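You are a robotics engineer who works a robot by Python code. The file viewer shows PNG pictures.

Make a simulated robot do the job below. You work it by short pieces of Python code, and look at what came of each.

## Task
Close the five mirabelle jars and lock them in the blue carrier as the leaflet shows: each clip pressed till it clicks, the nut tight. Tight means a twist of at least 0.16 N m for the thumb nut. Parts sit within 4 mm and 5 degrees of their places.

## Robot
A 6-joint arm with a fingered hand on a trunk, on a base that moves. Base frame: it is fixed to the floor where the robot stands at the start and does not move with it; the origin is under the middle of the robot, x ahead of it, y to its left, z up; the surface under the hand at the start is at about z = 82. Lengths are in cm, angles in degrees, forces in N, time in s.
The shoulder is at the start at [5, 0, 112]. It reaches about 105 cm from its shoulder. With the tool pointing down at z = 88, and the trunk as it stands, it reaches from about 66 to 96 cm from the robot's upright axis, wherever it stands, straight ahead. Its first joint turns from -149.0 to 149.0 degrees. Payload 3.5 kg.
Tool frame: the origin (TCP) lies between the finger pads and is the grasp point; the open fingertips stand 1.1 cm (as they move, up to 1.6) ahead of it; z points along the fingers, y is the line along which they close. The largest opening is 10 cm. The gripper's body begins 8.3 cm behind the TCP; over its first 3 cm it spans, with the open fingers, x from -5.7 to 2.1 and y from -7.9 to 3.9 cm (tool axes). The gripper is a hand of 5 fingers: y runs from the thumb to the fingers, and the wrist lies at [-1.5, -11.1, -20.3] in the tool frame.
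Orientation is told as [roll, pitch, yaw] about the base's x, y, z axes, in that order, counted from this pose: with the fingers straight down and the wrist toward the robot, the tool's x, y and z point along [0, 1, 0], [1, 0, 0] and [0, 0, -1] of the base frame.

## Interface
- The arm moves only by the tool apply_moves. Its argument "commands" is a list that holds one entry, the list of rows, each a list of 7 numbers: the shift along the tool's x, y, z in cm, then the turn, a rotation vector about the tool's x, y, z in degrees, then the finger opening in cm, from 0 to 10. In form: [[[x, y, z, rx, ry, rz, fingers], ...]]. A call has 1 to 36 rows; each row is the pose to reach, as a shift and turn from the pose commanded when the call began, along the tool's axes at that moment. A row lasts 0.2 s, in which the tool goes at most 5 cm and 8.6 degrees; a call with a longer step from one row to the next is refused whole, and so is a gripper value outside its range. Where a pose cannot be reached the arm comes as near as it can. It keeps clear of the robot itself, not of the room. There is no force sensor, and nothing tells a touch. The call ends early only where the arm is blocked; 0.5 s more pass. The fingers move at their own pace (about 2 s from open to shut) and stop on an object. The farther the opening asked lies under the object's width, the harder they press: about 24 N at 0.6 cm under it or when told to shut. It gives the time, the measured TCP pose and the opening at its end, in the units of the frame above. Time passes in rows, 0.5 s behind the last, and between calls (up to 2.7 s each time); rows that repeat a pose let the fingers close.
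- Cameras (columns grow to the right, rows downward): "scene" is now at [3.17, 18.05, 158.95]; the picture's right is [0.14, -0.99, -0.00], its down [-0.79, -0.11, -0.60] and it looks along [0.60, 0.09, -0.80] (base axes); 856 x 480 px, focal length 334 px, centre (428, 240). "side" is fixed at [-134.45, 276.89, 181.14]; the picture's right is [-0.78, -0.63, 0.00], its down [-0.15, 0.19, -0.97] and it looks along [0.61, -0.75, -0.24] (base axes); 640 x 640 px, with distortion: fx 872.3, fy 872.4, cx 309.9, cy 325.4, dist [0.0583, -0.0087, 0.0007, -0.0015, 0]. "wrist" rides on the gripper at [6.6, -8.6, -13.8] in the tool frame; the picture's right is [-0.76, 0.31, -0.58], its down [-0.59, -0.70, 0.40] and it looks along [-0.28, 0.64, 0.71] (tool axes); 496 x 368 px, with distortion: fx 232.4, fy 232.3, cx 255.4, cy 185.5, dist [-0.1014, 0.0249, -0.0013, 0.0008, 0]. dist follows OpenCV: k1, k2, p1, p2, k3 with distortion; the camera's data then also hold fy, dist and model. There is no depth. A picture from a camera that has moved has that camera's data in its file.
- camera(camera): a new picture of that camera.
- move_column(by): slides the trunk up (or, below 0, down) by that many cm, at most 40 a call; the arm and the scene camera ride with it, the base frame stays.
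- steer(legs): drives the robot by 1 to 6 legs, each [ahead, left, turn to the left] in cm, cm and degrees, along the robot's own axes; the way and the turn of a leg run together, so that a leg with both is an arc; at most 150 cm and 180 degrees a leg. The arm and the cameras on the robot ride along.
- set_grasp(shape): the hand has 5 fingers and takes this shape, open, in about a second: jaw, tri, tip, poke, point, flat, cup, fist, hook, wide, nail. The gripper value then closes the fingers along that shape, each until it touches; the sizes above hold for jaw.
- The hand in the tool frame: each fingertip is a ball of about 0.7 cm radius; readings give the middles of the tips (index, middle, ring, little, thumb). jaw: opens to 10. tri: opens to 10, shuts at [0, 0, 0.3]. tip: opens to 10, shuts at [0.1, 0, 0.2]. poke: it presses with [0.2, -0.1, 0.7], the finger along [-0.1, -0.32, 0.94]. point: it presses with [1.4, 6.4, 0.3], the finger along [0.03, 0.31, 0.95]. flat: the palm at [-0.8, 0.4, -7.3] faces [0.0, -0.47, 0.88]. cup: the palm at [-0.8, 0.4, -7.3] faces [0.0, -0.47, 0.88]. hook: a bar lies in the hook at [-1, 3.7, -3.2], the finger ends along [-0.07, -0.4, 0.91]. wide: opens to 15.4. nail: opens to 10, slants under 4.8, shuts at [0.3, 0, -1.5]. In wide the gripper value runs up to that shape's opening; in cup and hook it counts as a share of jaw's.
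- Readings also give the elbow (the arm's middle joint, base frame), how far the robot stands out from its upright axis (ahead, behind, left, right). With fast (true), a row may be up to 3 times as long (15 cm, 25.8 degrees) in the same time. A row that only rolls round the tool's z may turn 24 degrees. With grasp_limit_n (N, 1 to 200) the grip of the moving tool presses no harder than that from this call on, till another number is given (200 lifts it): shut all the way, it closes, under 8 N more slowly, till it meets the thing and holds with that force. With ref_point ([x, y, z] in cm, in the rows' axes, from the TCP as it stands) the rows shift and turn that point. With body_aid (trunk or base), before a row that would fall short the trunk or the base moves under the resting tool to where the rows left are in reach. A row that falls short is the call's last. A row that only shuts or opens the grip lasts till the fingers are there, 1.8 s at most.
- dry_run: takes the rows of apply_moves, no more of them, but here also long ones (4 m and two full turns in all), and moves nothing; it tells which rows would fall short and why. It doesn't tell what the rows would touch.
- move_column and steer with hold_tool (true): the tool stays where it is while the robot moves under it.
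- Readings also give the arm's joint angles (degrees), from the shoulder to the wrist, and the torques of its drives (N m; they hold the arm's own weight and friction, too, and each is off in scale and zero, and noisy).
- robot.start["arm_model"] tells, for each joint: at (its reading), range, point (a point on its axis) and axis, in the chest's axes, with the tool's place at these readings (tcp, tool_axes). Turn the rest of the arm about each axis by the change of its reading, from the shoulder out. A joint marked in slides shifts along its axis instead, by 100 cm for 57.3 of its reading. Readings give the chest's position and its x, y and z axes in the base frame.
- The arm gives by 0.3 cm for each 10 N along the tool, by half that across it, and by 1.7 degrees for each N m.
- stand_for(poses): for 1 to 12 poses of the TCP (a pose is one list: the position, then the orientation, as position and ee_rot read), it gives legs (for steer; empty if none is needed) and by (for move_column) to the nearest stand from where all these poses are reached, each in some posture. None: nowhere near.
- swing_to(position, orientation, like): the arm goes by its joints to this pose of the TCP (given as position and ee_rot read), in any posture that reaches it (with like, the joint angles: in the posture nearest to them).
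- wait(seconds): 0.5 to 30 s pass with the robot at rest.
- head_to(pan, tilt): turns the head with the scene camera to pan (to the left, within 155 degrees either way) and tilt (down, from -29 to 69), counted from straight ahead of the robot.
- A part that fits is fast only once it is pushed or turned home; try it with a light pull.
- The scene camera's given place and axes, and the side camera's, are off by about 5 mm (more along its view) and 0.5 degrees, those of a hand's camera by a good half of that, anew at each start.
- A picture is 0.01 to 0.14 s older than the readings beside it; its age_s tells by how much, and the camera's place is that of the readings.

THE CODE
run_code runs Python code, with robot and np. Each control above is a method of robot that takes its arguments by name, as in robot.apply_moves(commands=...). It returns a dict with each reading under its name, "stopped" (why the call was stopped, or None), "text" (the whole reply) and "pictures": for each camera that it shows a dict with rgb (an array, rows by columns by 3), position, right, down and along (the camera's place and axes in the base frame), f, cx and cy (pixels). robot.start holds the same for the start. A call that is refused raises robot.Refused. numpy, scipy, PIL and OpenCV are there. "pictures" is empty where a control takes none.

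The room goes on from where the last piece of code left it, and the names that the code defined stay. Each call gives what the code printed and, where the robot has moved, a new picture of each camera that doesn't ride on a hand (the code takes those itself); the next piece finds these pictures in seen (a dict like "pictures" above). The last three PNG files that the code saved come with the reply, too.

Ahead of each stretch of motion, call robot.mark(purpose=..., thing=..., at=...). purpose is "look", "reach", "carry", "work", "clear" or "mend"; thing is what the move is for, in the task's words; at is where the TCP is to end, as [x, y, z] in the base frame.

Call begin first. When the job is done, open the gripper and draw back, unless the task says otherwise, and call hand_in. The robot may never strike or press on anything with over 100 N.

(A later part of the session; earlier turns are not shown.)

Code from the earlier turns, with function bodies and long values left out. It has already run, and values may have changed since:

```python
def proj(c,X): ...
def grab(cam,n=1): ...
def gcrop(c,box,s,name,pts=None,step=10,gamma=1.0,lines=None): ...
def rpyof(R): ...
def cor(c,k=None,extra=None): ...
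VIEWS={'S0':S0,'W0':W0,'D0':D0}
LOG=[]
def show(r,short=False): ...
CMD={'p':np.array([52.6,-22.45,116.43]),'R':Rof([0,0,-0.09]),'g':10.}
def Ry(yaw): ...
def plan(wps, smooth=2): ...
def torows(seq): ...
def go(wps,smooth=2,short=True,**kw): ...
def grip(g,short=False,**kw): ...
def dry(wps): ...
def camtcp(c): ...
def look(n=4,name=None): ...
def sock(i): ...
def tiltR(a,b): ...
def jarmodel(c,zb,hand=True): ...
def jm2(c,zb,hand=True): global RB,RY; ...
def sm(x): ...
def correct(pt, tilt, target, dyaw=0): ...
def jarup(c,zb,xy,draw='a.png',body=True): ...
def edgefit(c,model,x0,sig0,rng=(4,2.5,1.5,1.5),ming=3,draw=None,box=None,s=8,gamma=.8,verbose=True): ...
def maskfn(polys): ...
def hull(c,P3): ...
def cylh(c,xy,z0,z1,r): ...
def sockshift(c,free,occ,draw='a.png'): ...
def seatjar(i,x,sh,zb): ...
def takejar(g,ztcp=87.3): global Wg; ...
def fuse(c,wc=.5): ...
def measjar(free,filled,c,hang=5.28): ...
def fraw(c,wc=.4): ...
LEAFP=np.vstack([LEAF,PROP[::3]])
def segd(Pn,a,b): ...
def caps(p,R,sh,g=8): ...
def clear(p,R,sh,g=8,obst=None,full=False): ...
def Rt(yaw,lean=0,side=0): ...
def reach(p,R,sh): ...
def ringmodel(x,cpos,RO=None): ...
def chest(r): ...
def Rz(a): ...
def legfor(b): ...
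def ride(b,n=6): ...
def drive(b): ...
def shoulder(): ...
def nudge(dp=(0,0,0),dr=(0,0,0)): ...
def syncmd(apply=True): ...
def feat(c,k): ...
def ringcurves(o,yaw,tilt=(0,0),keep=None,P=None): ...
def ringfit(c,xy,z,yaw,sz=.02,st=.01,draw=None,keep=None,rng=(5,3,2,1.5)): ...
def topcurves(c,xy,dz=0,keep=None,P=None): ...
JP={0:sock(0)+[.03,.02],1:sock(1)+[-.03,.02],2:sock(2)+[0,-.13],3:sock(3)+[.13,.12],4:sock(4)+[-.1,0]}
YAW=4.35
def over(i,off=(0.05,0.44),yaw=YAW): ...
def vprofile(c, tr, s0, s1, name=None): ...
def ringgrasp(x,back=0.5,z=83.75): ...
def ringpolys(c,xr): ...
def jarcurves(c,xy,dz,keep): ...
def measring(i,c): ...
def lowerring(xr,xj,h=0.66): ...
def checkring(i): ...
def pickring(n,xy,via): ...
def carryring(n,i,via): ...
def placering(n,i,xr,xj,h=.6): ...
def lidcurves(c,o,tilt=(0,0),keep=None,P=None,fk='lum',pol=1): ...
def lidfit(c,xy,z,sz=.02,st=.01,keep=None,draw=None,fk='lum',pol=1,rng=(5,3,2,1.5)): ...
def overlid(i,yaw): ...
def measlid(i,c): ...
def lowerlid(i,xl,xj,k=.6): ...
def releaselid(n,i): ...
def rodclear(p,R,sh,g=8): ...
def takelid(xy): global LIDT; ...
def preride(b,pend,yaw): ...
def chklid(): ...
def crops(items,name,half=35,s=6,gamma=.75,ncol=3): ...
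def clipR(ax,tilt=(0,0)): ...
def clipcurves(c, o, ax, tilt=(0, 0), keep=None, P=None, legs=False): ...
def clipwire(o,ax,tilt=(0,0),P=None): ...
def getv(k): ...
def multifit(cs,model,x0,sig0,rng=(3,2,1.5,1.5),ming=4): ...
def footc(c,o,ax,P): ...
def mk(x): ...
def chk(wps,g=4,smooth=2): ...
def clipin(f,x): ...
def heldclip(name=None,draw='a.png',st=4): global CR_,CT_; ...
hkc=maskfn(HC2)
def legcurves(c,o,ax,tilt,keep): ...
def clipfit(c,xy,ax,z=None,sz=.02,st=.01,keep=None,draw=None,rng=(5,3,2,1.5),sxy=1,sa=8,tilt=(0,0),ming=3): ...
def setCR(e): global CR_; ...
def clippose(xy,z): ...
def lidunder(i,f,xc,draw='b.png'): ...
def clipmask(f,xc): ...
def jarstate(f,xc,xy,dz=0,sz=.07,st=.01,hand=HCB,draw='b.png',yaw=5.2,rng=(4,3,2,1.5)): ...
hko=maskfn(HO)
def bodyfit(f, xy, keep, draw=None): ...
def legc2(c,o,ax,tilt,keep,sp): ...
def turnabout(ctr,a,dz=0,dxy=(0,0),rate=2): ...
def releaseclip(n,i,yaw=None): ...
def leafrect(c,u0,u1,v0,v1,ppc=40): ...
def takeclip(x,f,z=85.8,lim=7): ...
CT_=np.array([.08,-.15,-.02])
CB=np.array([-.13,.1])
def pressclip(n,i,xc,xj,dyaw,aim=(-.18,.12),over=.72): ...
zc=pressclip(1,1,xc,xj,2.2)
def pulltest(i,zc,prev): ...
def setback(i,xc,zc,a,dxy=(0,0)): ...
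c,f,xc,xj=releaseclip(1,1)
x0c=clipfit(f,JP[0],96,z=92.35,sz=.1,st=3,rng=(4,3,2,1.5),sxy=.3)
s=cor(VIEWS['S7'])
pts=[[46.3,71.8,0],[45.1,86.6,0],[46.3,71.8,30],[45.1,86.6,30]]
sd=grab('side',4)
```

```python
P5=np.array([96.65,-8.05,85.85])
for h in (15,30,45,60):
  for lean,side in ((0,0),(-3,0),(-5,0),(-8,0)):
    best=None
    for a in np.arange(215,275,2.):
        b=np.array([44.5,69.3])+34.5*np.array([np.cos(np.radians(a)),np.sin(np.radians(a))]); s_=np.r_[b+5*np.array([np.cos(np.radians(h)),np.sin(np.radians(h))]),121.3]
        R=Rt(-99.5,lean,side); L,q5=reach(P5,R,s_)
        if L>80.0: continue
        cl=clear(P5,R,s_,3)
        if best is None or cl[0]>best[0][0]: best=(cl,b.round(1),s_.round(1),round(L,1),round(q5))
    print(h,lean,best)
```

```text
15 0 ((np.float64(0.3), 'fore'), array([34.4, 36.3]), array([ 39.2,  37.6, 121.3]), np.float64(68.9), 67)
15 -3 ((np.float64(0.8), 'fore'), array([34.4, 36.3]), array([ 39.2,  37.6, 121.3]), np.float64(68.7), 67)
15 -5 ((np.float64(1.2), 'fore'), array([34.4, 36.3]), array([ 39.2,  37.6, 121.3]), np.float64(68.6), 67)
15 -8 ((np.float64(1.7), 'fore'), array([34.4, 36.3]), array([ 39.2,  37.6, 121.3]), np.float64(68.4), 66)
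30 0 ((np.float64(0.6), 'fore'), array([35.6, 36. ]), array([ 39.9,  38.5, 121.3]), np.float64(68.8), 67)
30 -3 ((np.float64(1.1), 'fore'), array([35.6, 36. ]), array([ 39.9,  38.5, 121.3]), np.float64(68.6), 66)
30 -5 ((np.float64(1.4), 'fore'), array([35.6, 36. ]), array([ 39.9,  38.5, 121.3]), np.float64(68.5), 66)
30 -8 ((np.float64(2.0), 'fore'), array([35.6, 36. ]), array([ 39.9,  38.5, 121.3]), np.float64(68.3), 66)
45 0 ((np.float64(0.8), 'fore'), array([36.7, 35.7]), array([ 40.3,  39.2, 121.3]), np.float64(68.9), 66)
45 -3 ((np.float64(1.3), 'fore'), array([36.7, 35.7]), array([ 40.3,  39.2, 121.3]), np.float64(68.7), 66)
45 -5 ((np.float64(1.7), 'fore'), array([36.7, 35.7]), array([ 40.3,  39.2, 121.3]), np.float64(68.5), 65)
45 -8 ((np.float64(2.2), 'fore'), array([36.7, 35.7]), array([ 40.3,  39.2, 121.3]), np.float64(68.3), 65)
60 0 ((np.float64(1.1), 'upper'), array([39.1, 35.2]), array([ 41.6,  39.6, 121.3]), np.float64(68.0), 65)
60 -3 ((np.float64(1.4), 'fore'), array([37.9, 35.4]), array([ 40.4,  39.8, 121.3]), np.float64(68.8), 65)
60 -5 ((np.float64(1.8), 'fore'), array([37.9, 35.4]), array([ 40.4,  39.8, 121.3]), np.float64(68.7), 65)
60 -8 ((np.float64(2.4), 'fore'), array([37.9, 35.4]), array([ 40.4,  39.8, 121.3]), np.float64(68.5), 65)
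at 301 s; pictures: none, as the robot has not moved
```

```python
def shof(b,z=119.75): return np.r_[np.array(b[:2])+5*np.array([np.cos(np.radians(b[2])),np.sin(np.radians(b[2]))]),z]
for b in ([33,36.8,45],[31,37.6,45],[29,38.5,45],[31,37.6,30]):
  for z in (119.75,121.3):
    s_=shof(b,z); print(b,z,np.hypot(b[0]-44.5,b[1]-69.3).round(1),[(ls,clear(P5,Rt(-101,*ls),s_,3)[0].item(),round(reach(P5,Rt(-101,*ls),s_)[0].item(),1)) for ls in ((0,0),(-2,4),(-2,-4),(-3,-6))])
```

```text
[33, 36.8, 45] 119.75 34.5 [((0, 0), 0.4, 72.5), ((-2, 4), 0.4, 71.1), ((-2, -4), 1.2, 73.6), ((-3, -6), 1.6, 74.2)]
[33, 36.8, 45] 121.3 34.5 [((0, 0), 0.6, 72.8), ((-2, 4), 0.5, 71.4), ((-2, -4), 1.3, 74.0), ((-3, -6), 1.7, 74.5)]
[31, 37.6, 45] 119.75 34.5 [((0, 0), 0.3, 74.6), ((-2, 4), 0.3, 73.2), ((-2, -4), 1.1, 75.7), ((-3, -6), 1.5, 76.3)]
[31, 37.6, 45] 121.3 34.5 [((0, 0), 0.5, 74.9), ((-2, 4), 0.4, 73.5), ((-2, -4), 1.2, 76.0), ((-3, -6), 1.6, 76.6)]
[29, 38.5, 45] 119.75 34.5 [((0, 0), 0.2, 76.8), ((-2, 4), 0.2, 75.3), ((-2, -4), 1.0, 77.9), ((-3, -6), 1.4, 78.4)]
[29, 38.5, 45] 121.3 34.5 [((0, 0), 0.3, 77.1), ((-2, 4), 0.3, 75.7), ((-2, -4), 1.1, 78.2), ((-3, -6), 1.5, 78.7)]
[31, 37.6, 30] 119.75 34.5 [((0, 0), 0.2, 73.4), ((-2, 4), 0.2, 72.0), ((-2, -4), 1.0, 74.6), ((-3, -6), 1.3, 75.1)]
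[31, 37.6, 30] 121.3 34.5 [((0, 0), 0.4, 73.7), ((-2, 4), 0.3, 72.3), ((-2, -4), 1.1, 74.9), ((-3, -6), 1.4, 75.4)]
at 301 s; pictures: none, as the robot has not moved
```

```python
def drivehold(b):
    leg=legfor(b); r=robot.steer(legs=[leg],hold_tool=True); show(r); print(' leg',np.round(leg,1))
    if r['stopped']: print(r['text']); raise RuntimeError
    syncmd(); return r
def holdprev(b,p,R,g=4):
    o=[(clear(p,R,s,g)[0],rodclear(p,R,s,g)[0],*reach(p,R,s)) for _,_,s in ride(b,9)]; o=np.array(o); print('hold: leaf',o[:,0].min(),'rod',o[:,1].min(),'L',o[:,2].round(1),'q5',o[:,3].max().round())
bL=[31.5,37.3,40]; print(np.hypot(bL[0]-44.5,bL[1]-69.3),shof(bL),clear(P5,Rt(-101,-3,-6),shof(bL),3),legfor(bL))
pw=np.array([88.3,13.3,100.5]); Rw=Ry(-18)
holdprev(bL,pw,Rw)
wps=[([59,38,96.5],0,4,3),([76,24,100],-10,None,4.7),(pw,Rw,None,4.5)]
o=chk(wps)
```

```text
34.539832078341085 [ 35.33   40.514 119.75 ] (np.float64(1.4), 'fore') [45.2838388726552, 4.957752246496916, 25.36900240085061]
hold: leaf 4.2 rod 22.9 L [78.6 73.4 68.5 63.8 59.6 55.9 52.8 50.4 49. ] q5 56.0
rows 13 leaf (np.float64(4.0), 'palm') rod (np.float64(5.7), 'fing') L 52.9 78.6 q5 56.2
at 301 s; pictures: none, as the robot has not moved
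```

```python
robot.mark(purpose='reach',thing='third clip',at=[96.6,-8,85.85])
r=go(wps)
r=drivehold(bL); print(r['text'])
sh=shoulder(); print(sh,CMD['p'],rpyof(CMD['R']))
```

```text
t 304.2 pos [88.27, 13.29, 100.29] rot [0.2, -0.1, -18.0] open 3.94 stopped None
  rows 13 err [-0.03 -0.01 -0.21] [ 0.2 -0.2  0. ]
t 313.8 pos [88.41, 13.66, 100.66] rot [0.2, -0.2, -17.7] open 3.94 stopped None
 tips [[0.87, 2.81, 0.43], [-0.94, 2.74, 0.45], [-2.27, -1.77, -4.05], [-3.32, -1.5, -4.87], [-0.05, -2.78, 0.3]]
 q [71.0, 91.4, 0.0, 0.5, 9.8, -55.4, -16.1] tau [-0.32, 11.8, -0.96, 1.13, 0.58, 0.52, 0.24]
 base [31.46, 37.49, 40.3] chest [31.59, 37.43, 119.73] 40.16
 leg [45.2  4.9 25.4]
sync: dp [0.26 0.4  0.07] dR [ 0.1  -0.1   0.46] 6
t: 313.8
position: [88.41, 13.66, 100.66]
ee_rot: [0.2, -0.2, -17.7]
opening: 3.94
shape: tri
fingertips: [[0.87, 2.81, 0.43], [-0.94, 2.74, 0.45], [-2.27, -1.77, -4.05], [-3.32, -1.5, -4.87], [-0.05, -2.78, 0.3]]
joint angles: [71.0, 91.4, 0.0, 0.5, 9.8, -55.4, -16.1]
joint torques: [-0.32, 11.8, -0.96, 1.13, 0.58, 0.52, 0.24]
elbow: [68.65, 20.86, 120.83]
trunk travel left (down, up): [-69.3, 1.7]
robot x, y, heading: [31.46, 37.49, 40.3]
stands out: [32.1, 34.8, 31.3, 60.9]
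chest position: [31.59, 37.43, 119.73]
chest axes: [[0.7643, 0.6449, 0.0003], [-0.6449, 0.7643, 0.0005], [0.0001, -0.0005, 1.0]]
head pan, tilt: [8.2, 52.9]
[ 35.411  40.654 119.73 ] [ 88.556  13.704 100.569] [  0.124  -0.067 -17.54 ]
at 314 s; pictures: scene, side
```

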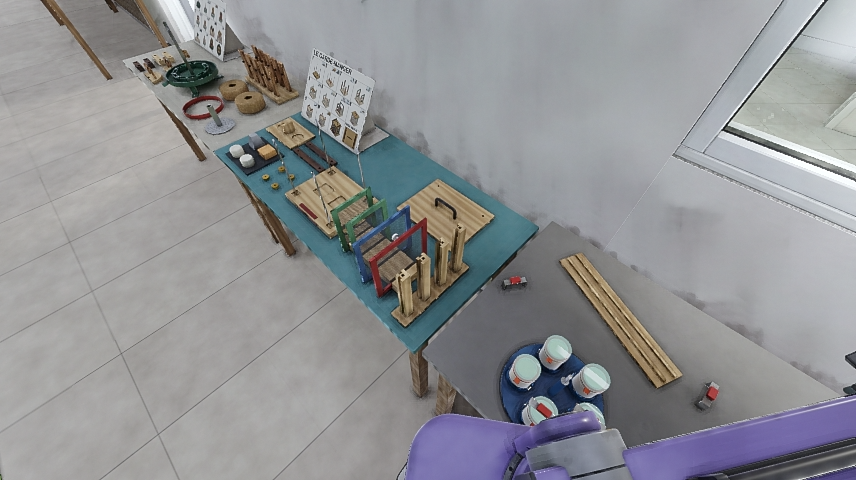

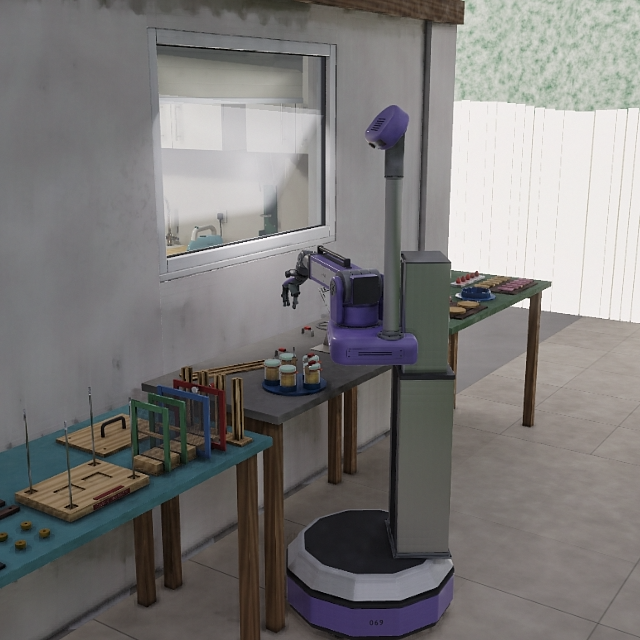

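```python
R5=Rt(-101,-3,-6)
wps=[([95,8,98],-50,None,3.5),([97.5,-1,94],Rt(-88,-2,-4),None,3.5),([96.9,-6.5,90.3],R5,None,3),([96.65,-8.05,88.4],None,None,1.8)]
seq=plan(wps)
for p,R,g in seq: 
    o=clear(p,R,sh,4,full=True); print(p.round(1),rpyof(R).round(),{k:round(float(v),1) for k,v in o.items() if v<5},np.round(reach(p,R,sh),1))
dry(wps)
c=look(3,'W53'); f=fuse(c); gcrop(c,(0,0,496,368),2,'a.png',step=0,lines=[proj(f,LEAFP[((LEAFP-f['position'])@f['along']>3)&(LEAFP[:,1]>-2)])])
```

```text
[ 89.   13.3 100.4] [  0.  -0. -20.] {'palm': 4.6, 'fl': 4.6} [49.4 54.8]
[ 90.1  12.4 100. ] [  0.  -0. -25.] {'palm': 4.9, 'fl': 4.9} [50.5 53.6]
[91.6 11.  99.4] [  0.  -0. -33.] {} [52.3 53. ]
[93.1  9.7 98.8] [  0.  -0. -40.] {} [54.3 53.4]
[94.5  8.3 98.1] [ -0.  -0. -48.] {} [56.4 54.7]
[95.3  6.6 97.4] [ -1.  -0. -56.] {} [58.5 56.9]
[95.9  4.8 96.6] [ -2.  -0. -63.] {} [60.6 59.7]
[96.4  3.  95.8] [ -2.  -1. -71.] {} [62.9 63. ]
[96.9  1.2 95. ] [ -3.  -1. -78.] {} [65.3 66.8]
[97.2 -0.7 94.1] [ -4.  -2. -86.] {} [67.9 70.5]
[97.3 -2.8 92.8] [ -5.  -2. -92.] {'wall_cam': 4.8} [70.3 73.6]
[97.1 -5.1 91.2] [ -5.  -3. -97.] {'fore': 4.6, 'wall_cam': 4.1} [72.6 75.7]
[96.8 -6.8 89.8] [  -6.   -3. -100.] {'fore': 3.2, 'wall_cam': 3.8} [74.1 76.4]
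[96.7 -7.7 88.8] [  -6.   -3. -101.] {'fore': 2.4, 'wall_cam': 3.9} [74.7 75.9]
[96.6 -8.  88.4] [  -6.   -3. -101.] {'fore': 2.1, 'wall_cam': 4.0} [74.9 75.6]
15 every row is in reach
fingertips at the last pose, as now bent (base frame): [[97.0, -10.9, 88.0], [95.2, -10.6, 88.2], [95.2, -5.8, 92.6], [94.3, -5.8, 93.5], [97.1, -5.3, 87.9]]
cam tcp [ 88.53  13.57 100.62] -cmd [-0.02 -0.14  0.05] [-0.02  0.06 -0.07]
at 314 s; pictures: scene, side, a.png
```

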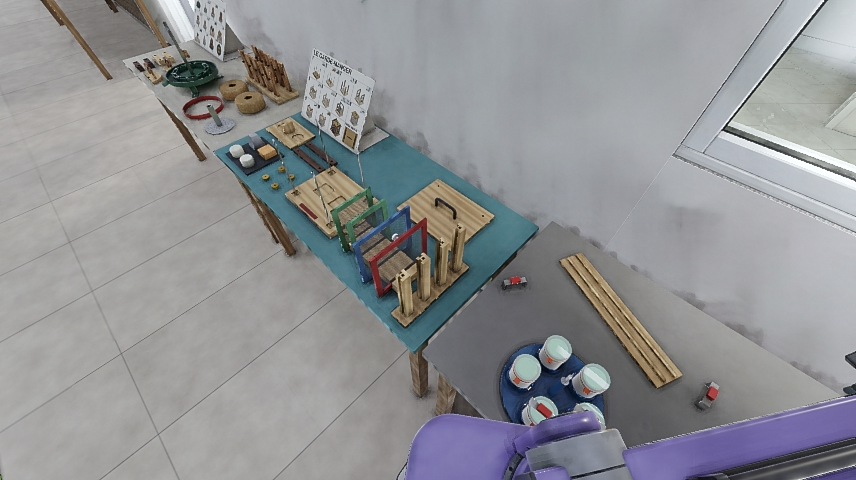

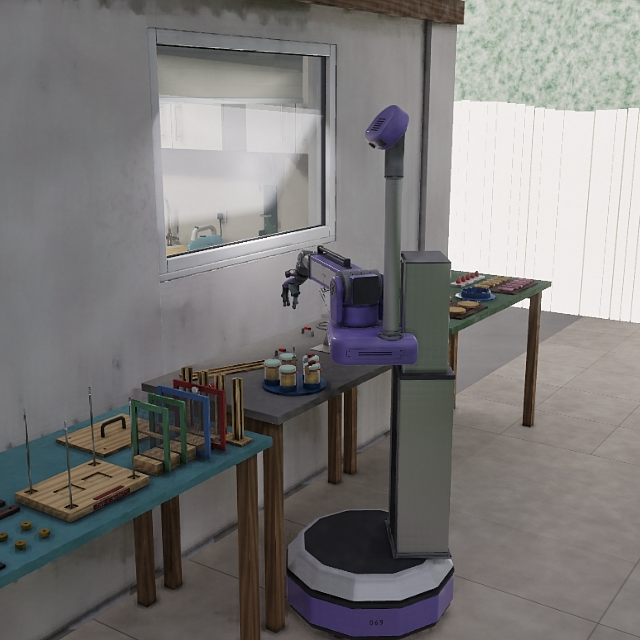

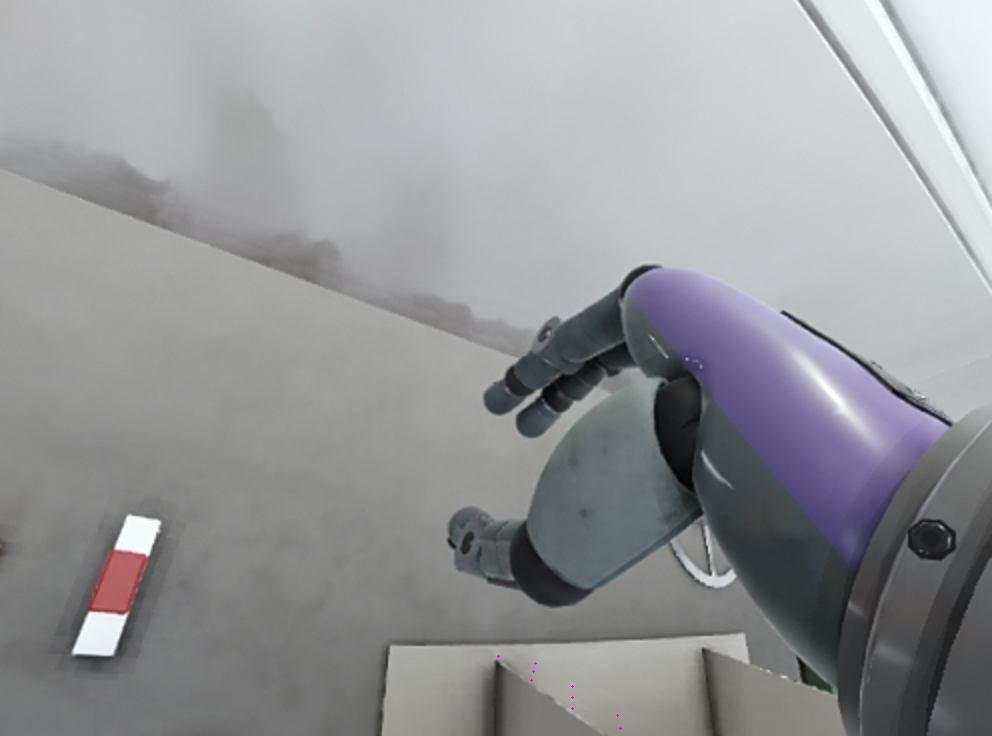

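```python
r=go(wps,short=False)
c=look(4,'W54'); f=fuse(c); x=clipfit(f,[96.6,-8],-8.6,keep=hko,draw='a.png')
gcrop(c,(0,0,496,368),2,'b.png',step=0,lines=[proj(f,LEAFP[((LEAFP-f['position'])@f['along']>3)])])
```

```text
t 318.0 pos [96.81, -7.96, 88.47] rot [-6.0, -2.9, -100.8] open 3.94 stopped None
 tips [[0.87, 2.81, 0.43], [-0.94, 2.74, 0.45], [-2.27, -1.77, -4.05], [-3.32, -1.5, -4.87], [-0.05, -2.78, 0.3]]
 q [70.0, 81.2, 0.0, 15.4, -40.7, -75.7, 77.6] tau [-0.3, 17.44, -0.61, -3.3, -0.51, -0.21, 0.3]
 base [31.45, 37.48, 40.3] chest [31.64, 37.39, 119.73] 40.16
  rows 15 err [0.16 0.09 0.07] [ 0.1 -0.  -0.1]
cam tcp [96.75 -7.92 88.39] -cmd [ 0.1   0.13 -0.01] [ 0.27 -0.1  -0.04]
fit [96.775 -7.76  85.832 -8.487 -0.    -0.   ] +- [0.02 0.02 0.02 0.4  0.01 0.01] n [7, 6, 9, 12, 7, 7, 11, 1, 8, 7] mad 0.14
at 318 s; pictures: scene, side, a.png, b.png
```

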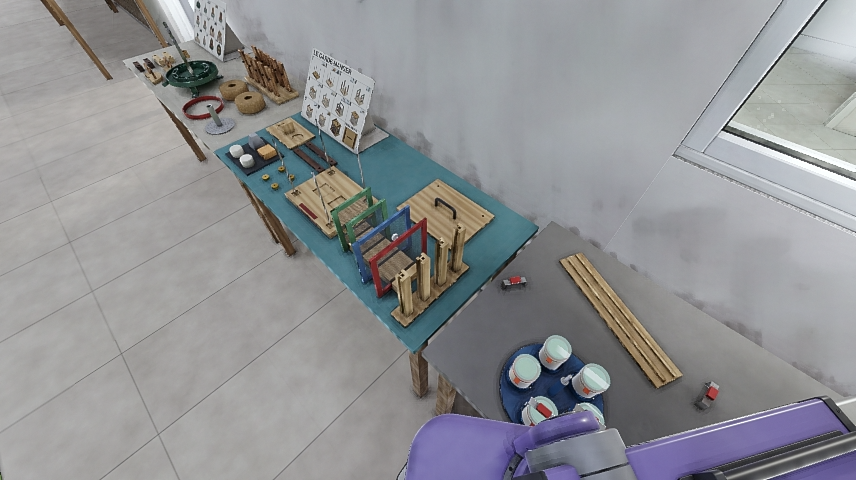

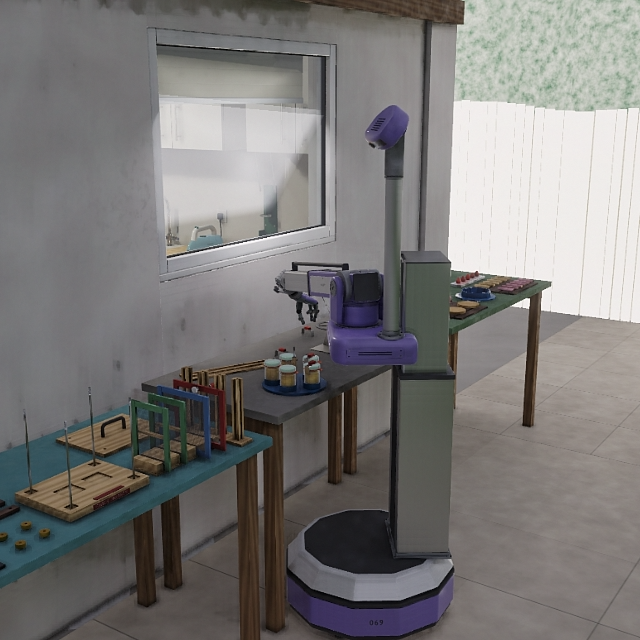

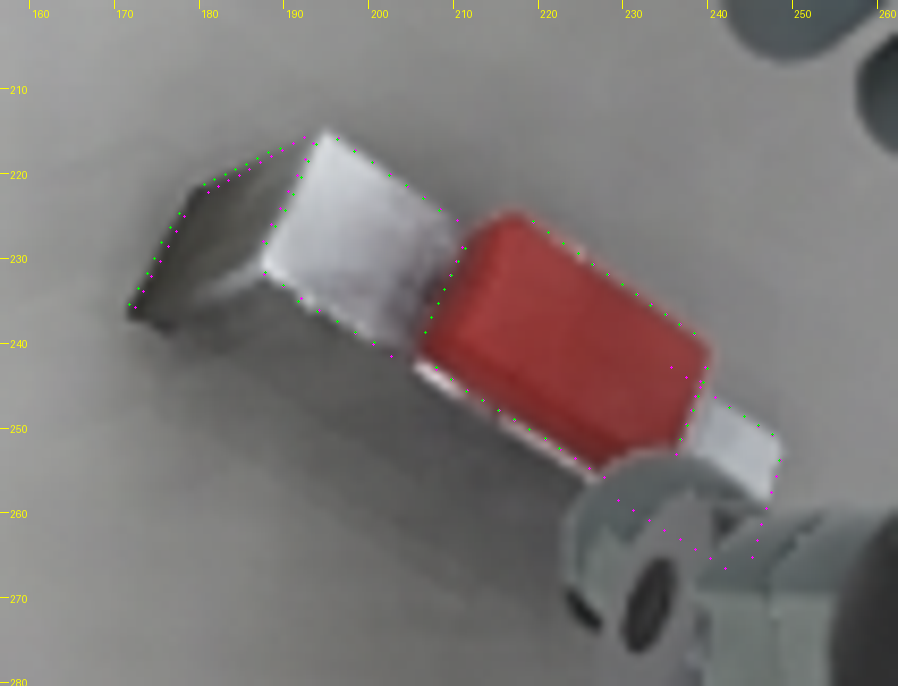

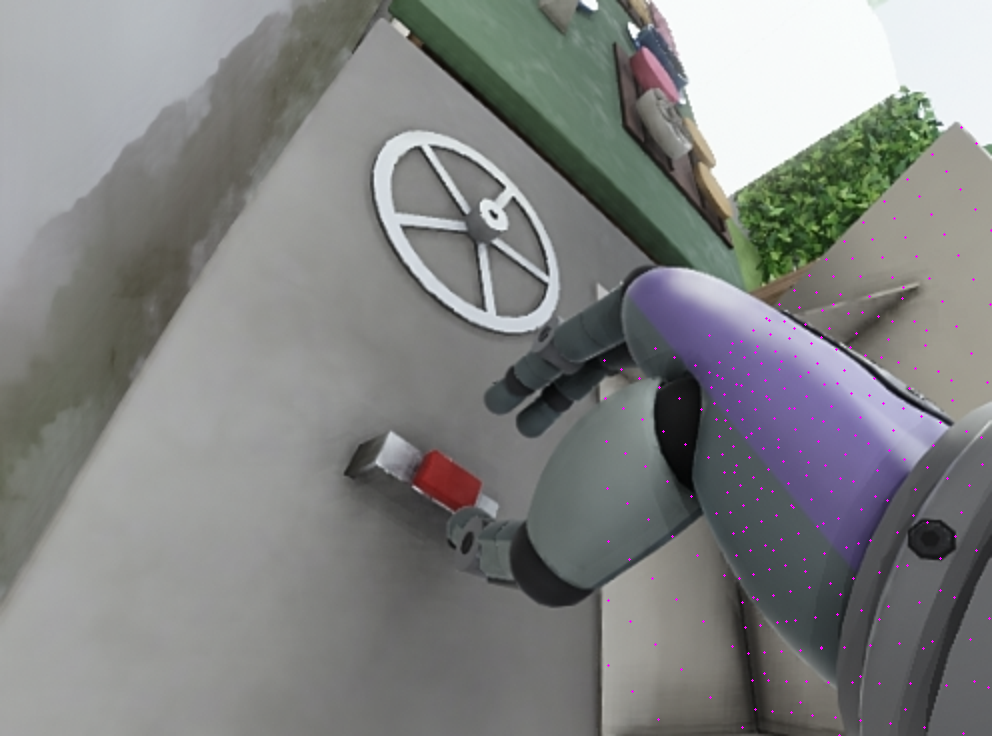

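```python
R=Rt(-99.5,-3,-6); xy=x[:2]-0.6*(f['p']-CMD['p'])[:2]+(R@[-.08,.15,0])[:2]-(R@[0,0,.33])[:2]
print(xy,clear([*xy,85.85],R,sh,3))
r=go([([*xy,87.2],R,3.2,1.3),([*xy,85.85],None,None,1.0)],smooth=1,short=False)
r=grip(0,grasp_limit_n=7); assert .7<r['opening']<1.7
CR_=R.T@Rz(x[3]); CT_=R.T@(np.r_[x[:2],85.83]-CMD['p']); 
if CR_[0,0]<0: CR_=CR_@np.diag([-1,-1,1])
c,f,xc=heldclip('W55',draw='b.png')
robot.mark(purpose='carry',thing='third clip',at=[*JP[2],95.4])
r=go([([*xy,87.1],None,None,.6),([97,-5.5,91],Rt(-97,-3,-6),None,2.2)],smooth=1,short=False,grasp_limit_n=15)
c,f,xc=heldclip('W56')
```

```text
[96.67  -7.916] (np.float64(1.5), 'fore')
t 319.2 pos [96.86, -7.89, 85.66] rot [-6.0, -2.8, -99.5] open 3.28 stopped None
 tips [[0.81, 2.27, 0.41], [-0.87, 2.35, 0.4], [-2.43, -1.73, -4.13], [-3.28, -1.56, -4.91], [0.0, -2.43, 0.16]]
 q [70.0, 79.2, 0.0, 15.5, -41.0, -73.4, 78.0] tau [-0.07, 17.69, -0.89, -5.1, -0.39, -0.17, 0.29]
 base [31.45, 37.48, 40.3] chest [31.64, 37.39, 119.73] 40.16
  rows 4 err [ 0.19  0.03 -0.19] [ 0.2 -0.  -0.3]
t 320.8 pos [96.83, -7.89, 85.65] rot [-6.0, -2.8, -99.5] open 1.24 stopped None
 tips [[0.84, 1.21, 0.27], [-0.91, 0.99, 0.36], [-2.21, -1.77, -4.37], [-3.22, -1.69, -5.14], [0.03, -1.56, 0.23]]
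 q [70.0, 79.2, 0.0, 15.5, -40.9, -73.4, 78.0] tau [-0.32, 17.35, -0.55, -4.37, -0.5, -0.1, 0.23]
 base [31.45, 37.48, 40.3] chest [31.64, 37.39, 119.72] 40.16
  rows 1 err [ 0.16  0.03 -0.2 ] [ 0.2 -0.  -0.3]
cam tcp [96.74 -7.82 85.83] -cmd [ 0.07  0.1  -0.02] [ 0.21  0.01 -0.37]
fit [ 96.778  -7.627  85.771 -14.452  -1.368  -1.733] +- [0.03 0.05 0.05 1.15 1.42 0.71] n [7, 3, 4, 0, 6, 7, 6, 0, 8, 7] mad 0.13
clip in tool [ 0.01 -0.26  0.01] rot about tool xyz [2.1 7.9 4.9]
t 322.5 pos [97.04, -5.54, 90.96] rot [-6.2, -2.8, -97.0] open 1.18 stopped None
 tips [[0.81, 1.11, 0.34], [-1.09, 0.94, 0.39], [-2.29, -1.92, -5.53], [-3.15, -1.68, -6.32], [0.15, -1.51, 0.18]]
 q [68.3, 83.0, 0.0, 14.2, -40.4, -75.9, 74.7] tau [0.27, 17.78, -0.56, -2.65, -0.42, -0.19, 0.21]
 base [31.45, 37.48, 40.3] chest [31.64, 37.39, 119.73] 40.15
  rows 6 err [ 0.04 -0.04 -0.04] [ 0.2  0.2 -0.3]
cam tcp [96.93 -5.65 90.91] -cmd [-0.07 -0.15 -0.09] [ 0.1   0.31 -0.29]
fit [ 96.981  -5.297  90.943 -13.406  -1.59   -2.296] +- [0.03 0.05 0.06 1.22 1.56 0.71] n [7, 2, 4, 0, 7, 7, 7, 0, 8, 7] mad 0.17
clip in tool [-0.04 -0.25  0.02] rot about tool xyz [2.1 8.6 6.4]
at 323 s; pictures: scene, side, b.png, a.png
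```

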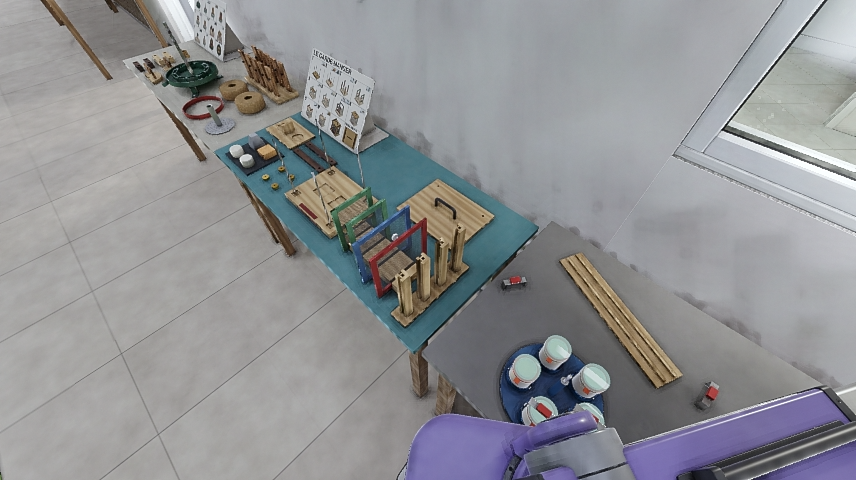

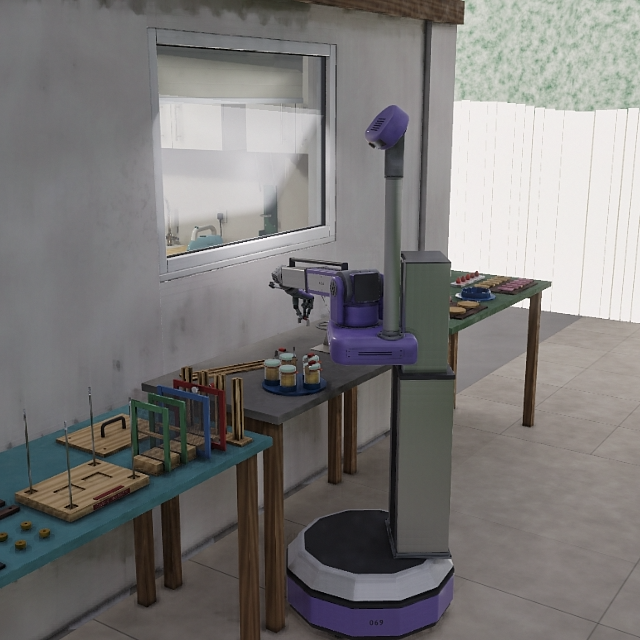

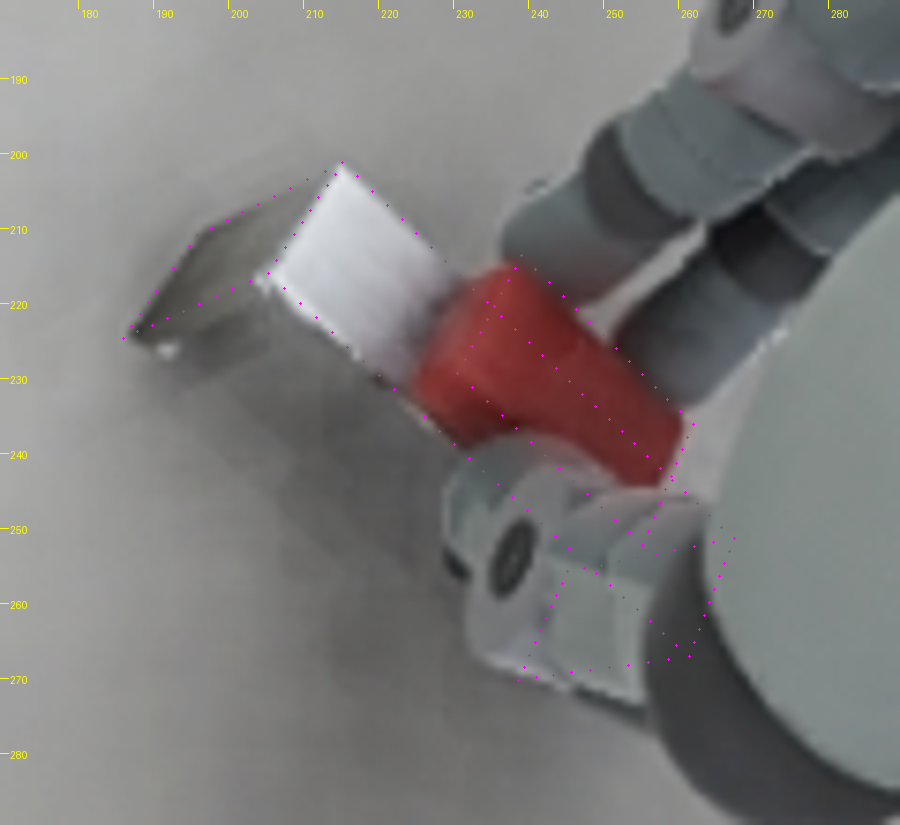

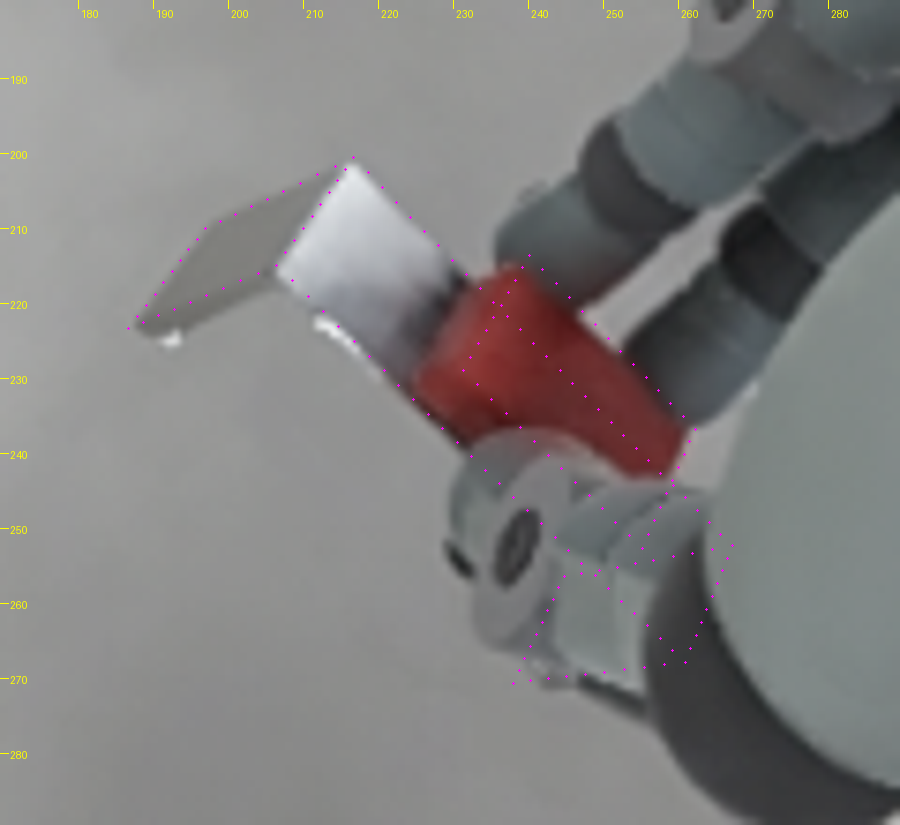

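```python
for bB in ([11.7,5.5,30],[14,8,30],[16,6,30]):
    sB=shof(bB); print(bB,sB.round(1),'C2',np.round(reach([83.2,24.86,85.8],Ry(-88),sB),1),'C1',np.round(reach([72.9,73.5,85.8],Ry(58.5),sB),1),[round(reach([*JP[i],93.5],Ry(YAW),sB)[0],1) for i in(2,3,4)])
bB=[14,8,30]
setCR([3,6.6,6.4]); p2,R2=clippose(JP[2]+CB,95.35); print(p2,rpyof(R2),reach(p2,R2,shof(bB)))
pw=np.array([93,21,97]); Rw=Rt(-25,-3,-6)
wps=[([97.3,1,94],Rt(-85,-3,-6),None,3.2),([96.5,11,96.5],Rt(-55,-3,-6),None,3.5),(pw,Rw,None,3.5)]
o=chk(wps,1.6); holdprev(bB,pw,Rw,1.6); print(legfor(bB))
```

```text
[11.7, 5.5, 30] [ 16.    8.  119.8] C2 [72.3 93.6] C1 [77.3 43.9] [np.float64(50.5), np.float64(56.8), np.float64(53.3)]
[14, 8, 30] [ 18.3  10.5 119.8] C2 [69.3 92.5] C1 [74.  43.4] [np.float64(47.1), np.float64(53.4), np.float64(50.0)]
[16, 6, 30] [ 20.3   8.5 119.8] C2 [68.2 93.6] C1 [74.1 43.1] [np.float64(47.1), np.float64(53.8), np.float64(50.9)]
[63.504 44.975 95.374] [-6.759 -2.619 10.913] (np.float64(47.09436278790654), np.float64(56.74601026387739))
rows 12 leaf (np.float64(4.2), 'wall_cam') rod (np.float64(19.4), 'upper') L 48.9 72.1 q5 75.0
hold: leaf 13.1 rod 19.4 L [48.9 49.7 51.  52.7 54.8 57.2 59.9 62.8 66. ] q5 61.0
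[-31.36682952871959, -13.933513958407731, -10.152578344092987]
at 323 s; pictures: none, as the robot has not moved
```

```python
bB=[11,5,30]; pw=np.array([93.6,20.5,97]); wps[-1]=(pw,Rw,None,3.5)
o=chk(wps,1.6); holdprev(bB,pw,Rw,1.6); assert o[2]>48.6
r=go(wps,short=False,grasp_limit_n=9)
c,f,xc=heldclip('W57'); assert abs(CT_[0])<.4 and .7<r['opening']<1.7
r=drivehold(bB); sh=shoulder(); print(sh)
c,f,xc=heldclip('W58')
```

```text
rows 12 leaf (np.float64(4.2), 'wall_cam') rod (np.float64(19.5), 'upper') L 49.6 72.1 q5 75.0
hold: leaf 12.6 rod 19.5 L [49.6 50.7 52.3 54.3 56.8 59.7 62.9 66.4 70.1] q5 62.0
t 325.9 pos [93.64, 20.52, 97.05] rot [-6.0, -2.7, -25.1] open 1.01 stopped None
 tips [[0.81, 1.11, 0.34], [-0.92, 0.98, 0.42], [-2.28, -2.03, -5.62], [-3.15, -1.68, -6.32], [0.01, -1.57, 0.34]]
 q [57.0, 86.7, 0.0, 1.0, -13.4, -48.2, 11.8] tau [0.37, 12.64, -0.76, -0.77, 0.26, 0.48, 0.2]
 base [31.45, 37.48, 40.3] chest [31.61, 37.45, 119.73] 40.16
  rows 12 err [0.04 0.02 0.05] [ 0.1  0.3 -0.4]
cam tcp [93.59 20.58 97.03] -cmd [-0.01  0.08  0.03] [ 0.15  0.14 -0.43]
fit [93.293 20.627 97.003 62.943  1.347 -3.251] +- [0.04 0.04 0.05 1.24 0.89 1.18] n [7, 3, 3, 0, 8, 6, 5, 0, 9, 7] mad 0.1
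clip in tool [-0.04 -0.33  0.01] rot about tool xyz [0.6 8.6 2.1]
t 334.2 pos [93.44, 20.45, 96.92] rot [-5.9, -3.2, -25.1] open 1.09 stopped None
 tips [[0.85, 1.19, 0.3], [-0.92, 0.98, 0.42], [-2.28, -2.03, -5.62], [-3.15, -1.68, -6.32], [0.0, -1.64, 0.17]]
 q [14.5, 87.5, 0.0, 12.7, -33.0, -62.0, 47.8] tau [-0.31, 17.84, -0.89, -0.8, -0.23, 0.22, 0.25]
 base [10.44, 4.81, 30.0] chest [10.66, 5.11, 119.92] 29.86
 leg [-35.6 -14.7 -10.2]
sync: dp [-0.14 -0.18  0.05] dR [ 0.06 -0.24 -0.37] 10
[ 14.996   7.6   119.92 ]
cam tcp [93.52 20.37 97.05] -cmd [0.06 0.05 0.  ] [-0.11  0.07 -0.06]
fit [93.223 20.472 97.008 61.2    1.482 -2.527] +- [0.04 0.04 0.05 1.26 0.98 1.21] n [7, 3, 4, 0, 7, 4, 6, 0, 10, 7] mad 0.15
clip in tool [-0.01 -0.27 -0.01] rot about tool xyz [1.8 8.3 3.7]
at 334 s; pictures: scene, side, a.png
```

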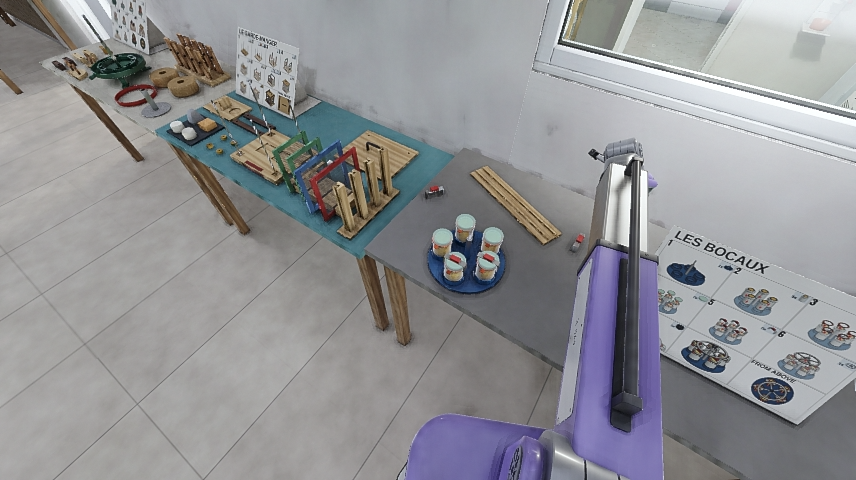

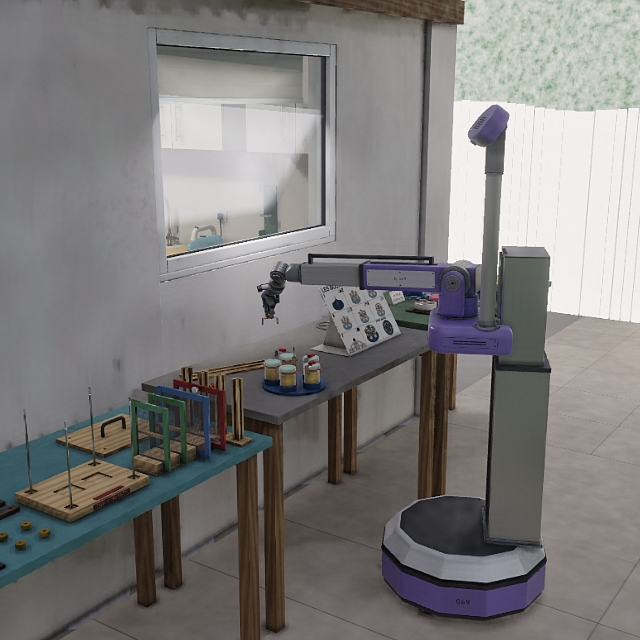

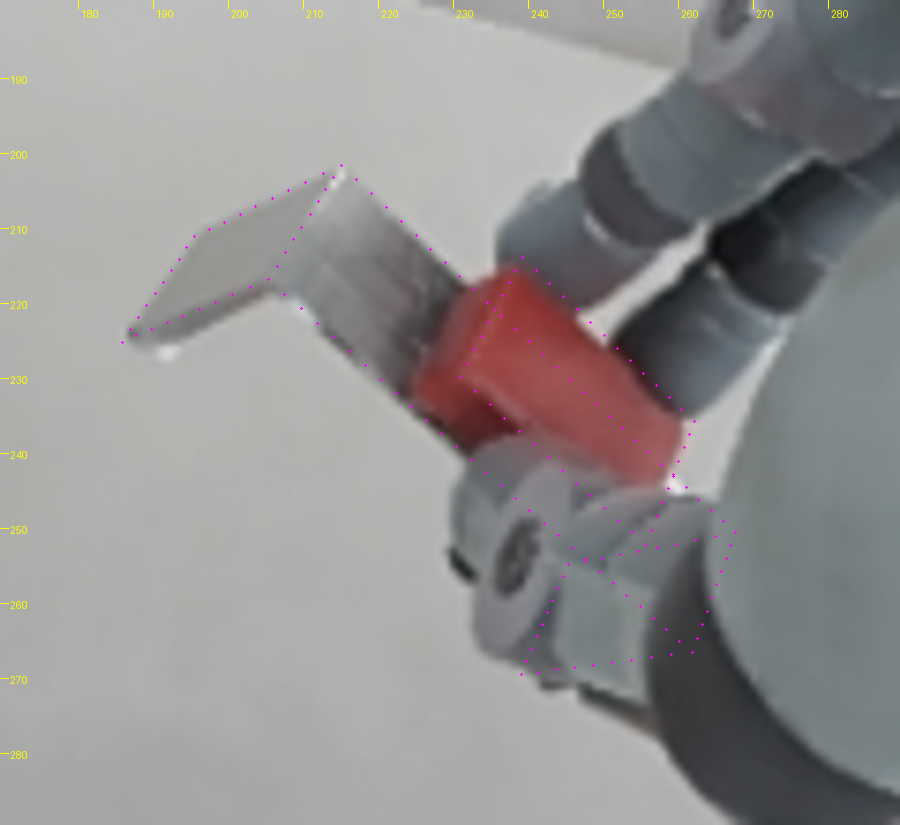

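```python
setCR([2.8,6.3,4.5]); p,R=clippose(JP[2]+CB,95.35)
wps=[([78,36,97],Rt(-3,-3,-6),None,4.6),(p+[1.8,-1,1.1],R,None,4),(p+[0,0,.8],None,None,2),(p,None,None,1)]
o=chk(wps,1.6); assert o[0]>2 and o[1]>1 and o[2]>48.5
r=go(wps,short=False,grasp_limit_n=14)
def preclip(i,name):
    c,f,xc=heldclip(name); xj=jarstate(f,xc,JP[i]); ft=xc[:3]+clipR(xc[3],xc[4:])@[0,0,-3.8]; print('pad-lid',xc[:2]-xj[:2],'feet-lid',ft[:2]-xj[:2],'JP',JP[i]); return c,f,xc,xj
c,f,xc,xj=preclip(2,'W59')
```

```text
rows 13 leaf (np.float64(12.9), 'palm') rod (np.float64(3.8), 'thumb') L 51.7 69.4 q5 61.4
t 337.7 pos [63.61, 45.01, 95.38] rot [-6.5, -2.4, 9.0] open 1.2 stopped None
 tips [[0.85, 1.19, 0.3], [-0.92, 0.98, 0.42], [-2.28, -2.03, -5.62], [-3.15, -1.68, -6.32], [0.01, -1.52, 0.17]]
 q [-14.8, 85.0, 0.0, 2.1, -31.3, -58.0, 44.1] tau [0.48, 12.75, -0.71, -1.53, -0.09, 0.31, 0.25]
 base [10.45, 4.82, 30.0] chest [10.84, 5.25, 119.8] 29.87
  rows 13 err [0.07 0.07 0.03] [-0.1  0.1 -0. ]
cam tcp [63.43 45.05 95.33] -cmd [-0.11  0.11 -0.03] [-0.03  0.21 -0.11]
fit [63.216 44.934 95.357 92.798  2.016 -1.038] +- [0.06 0.02 0.06 1.21 0.6  1.61] n [7, 2, 4, 0, 8, 7, 5, 0, 8, 5] mad 0.15
clip in tool [-0.   -0.32 -0.02] rot about tool xyz [1.5 8.2 6.1]
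fit [63.53  44.722 -0.001 -0.018  0.092  5.709  0.     0.   ] +- [0.03 0.03 0.07 0.03 0.06 0.99 0.01 0.01] n [5, 20, 7, 7, 7] mad 0.13
pad-lid [-0.315  0.211] feet-lid [-0.246  0.345] JP [63.402 44.786]
at 338 s; pictures: scene, side, a.png, b.png
```

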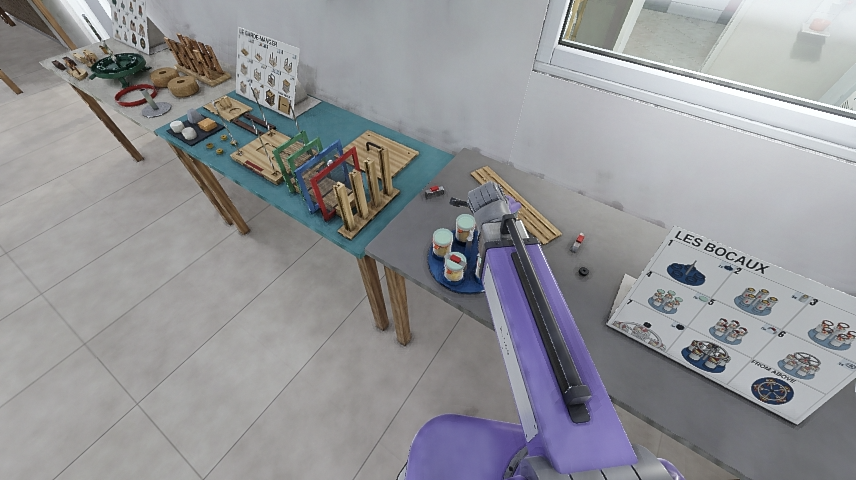

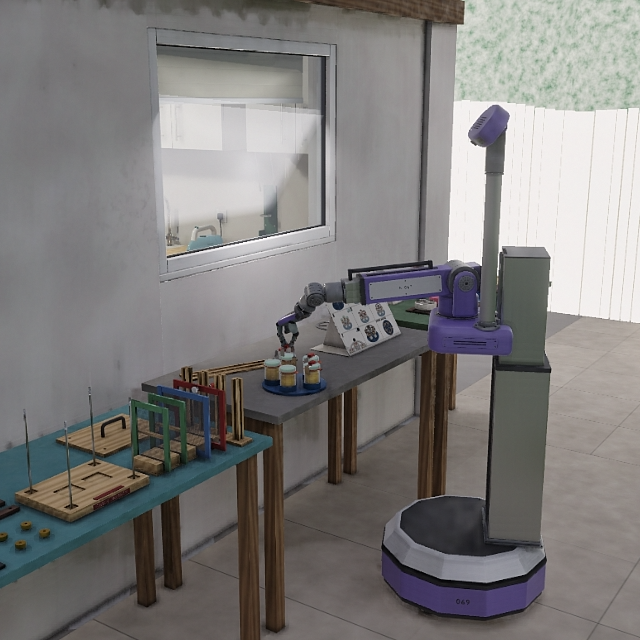

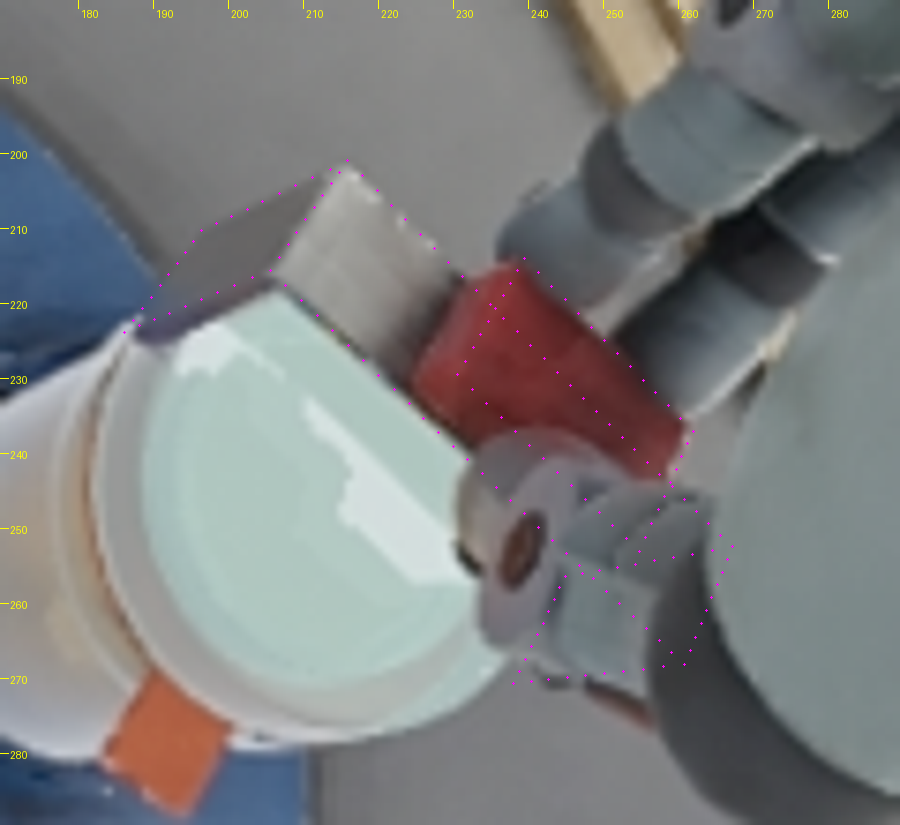

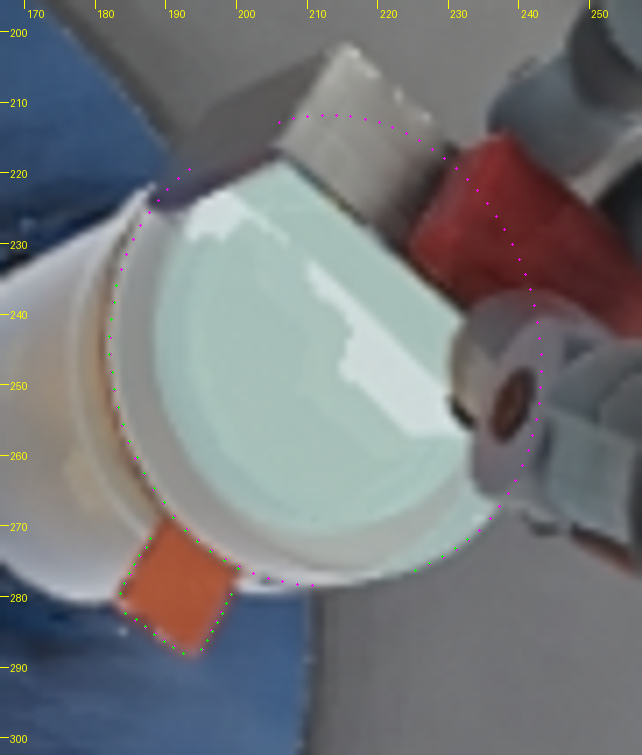

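```python
def underload(i,name):
    c=look(3,name); f=fuse(c,0); o=f['p']+f['R']@CT_; xc=clipfit(f,o[:2],94,z=o[2],sz=.06,st=4,keep=hkc,rng=(4,3,2,1.5),sxy=.3,draw='a.png'); clipin(f,xc); xj=jarstate(f,xc,JP[i]); return c,f,xc,xj
zc=pressclip(2,2,xc,xj,1.3,aim=(-.22,.2),over=.65)
c,f,xc,xj=underload(2,'W60')
```

```text
t 340.0 pos [63.61, 45.01, 92.48] rot [-6.3, -2.4, 10.3] open 1.2 stopped None
 tips [[0.82, 1.1, 0.34], [-0.78, 1.0, 0.38], [-2.28, -2.03, -5.62], [-3.15, -1.68, -6.32], [0.01, -1.52, 0.17]]
 q [-14.5, 81.7, 0.0, 2.3, -31.8, -54.5, 44.6] tau [0.18, 2.97, -0.69, -0.14, 1.05, -0.71, 0.1]
 base [10.45, 4.82, 30.0] chest [10.63, 5.08, 119.8] 29.87
  rows 11 err [-0.02  0.08  0.83] [0.1 0.2 0. ]
cam tcp [63.41 44.98 92.37] -cmd [-0.22  0.05  0.71] [-0.15  0.17 -0.03]
fit [63.169 44.937 92.443 93.718  2.033 -1.646] +- [0.06 0.02 0.06 1.38 0.67 1.84] n [7, 2, 4, 0, 6, 7, 6, 0, 8, 3] mad 0.22
clip in tool [ 0.   -0.36 -0.03] rot about tool xyz [0.9 8.1 6.6]
fit [63.474 44.816  0.027 -0.013  0.096  6.133  0.     0.   ] +- [0.04 0.04 0.07 0.03 0.06 1.02 0.01 0.01] n [2, 20, 7, 7, 7] mad 0.12
at 340 s; pictures: scene, side, a.png, b.png
```

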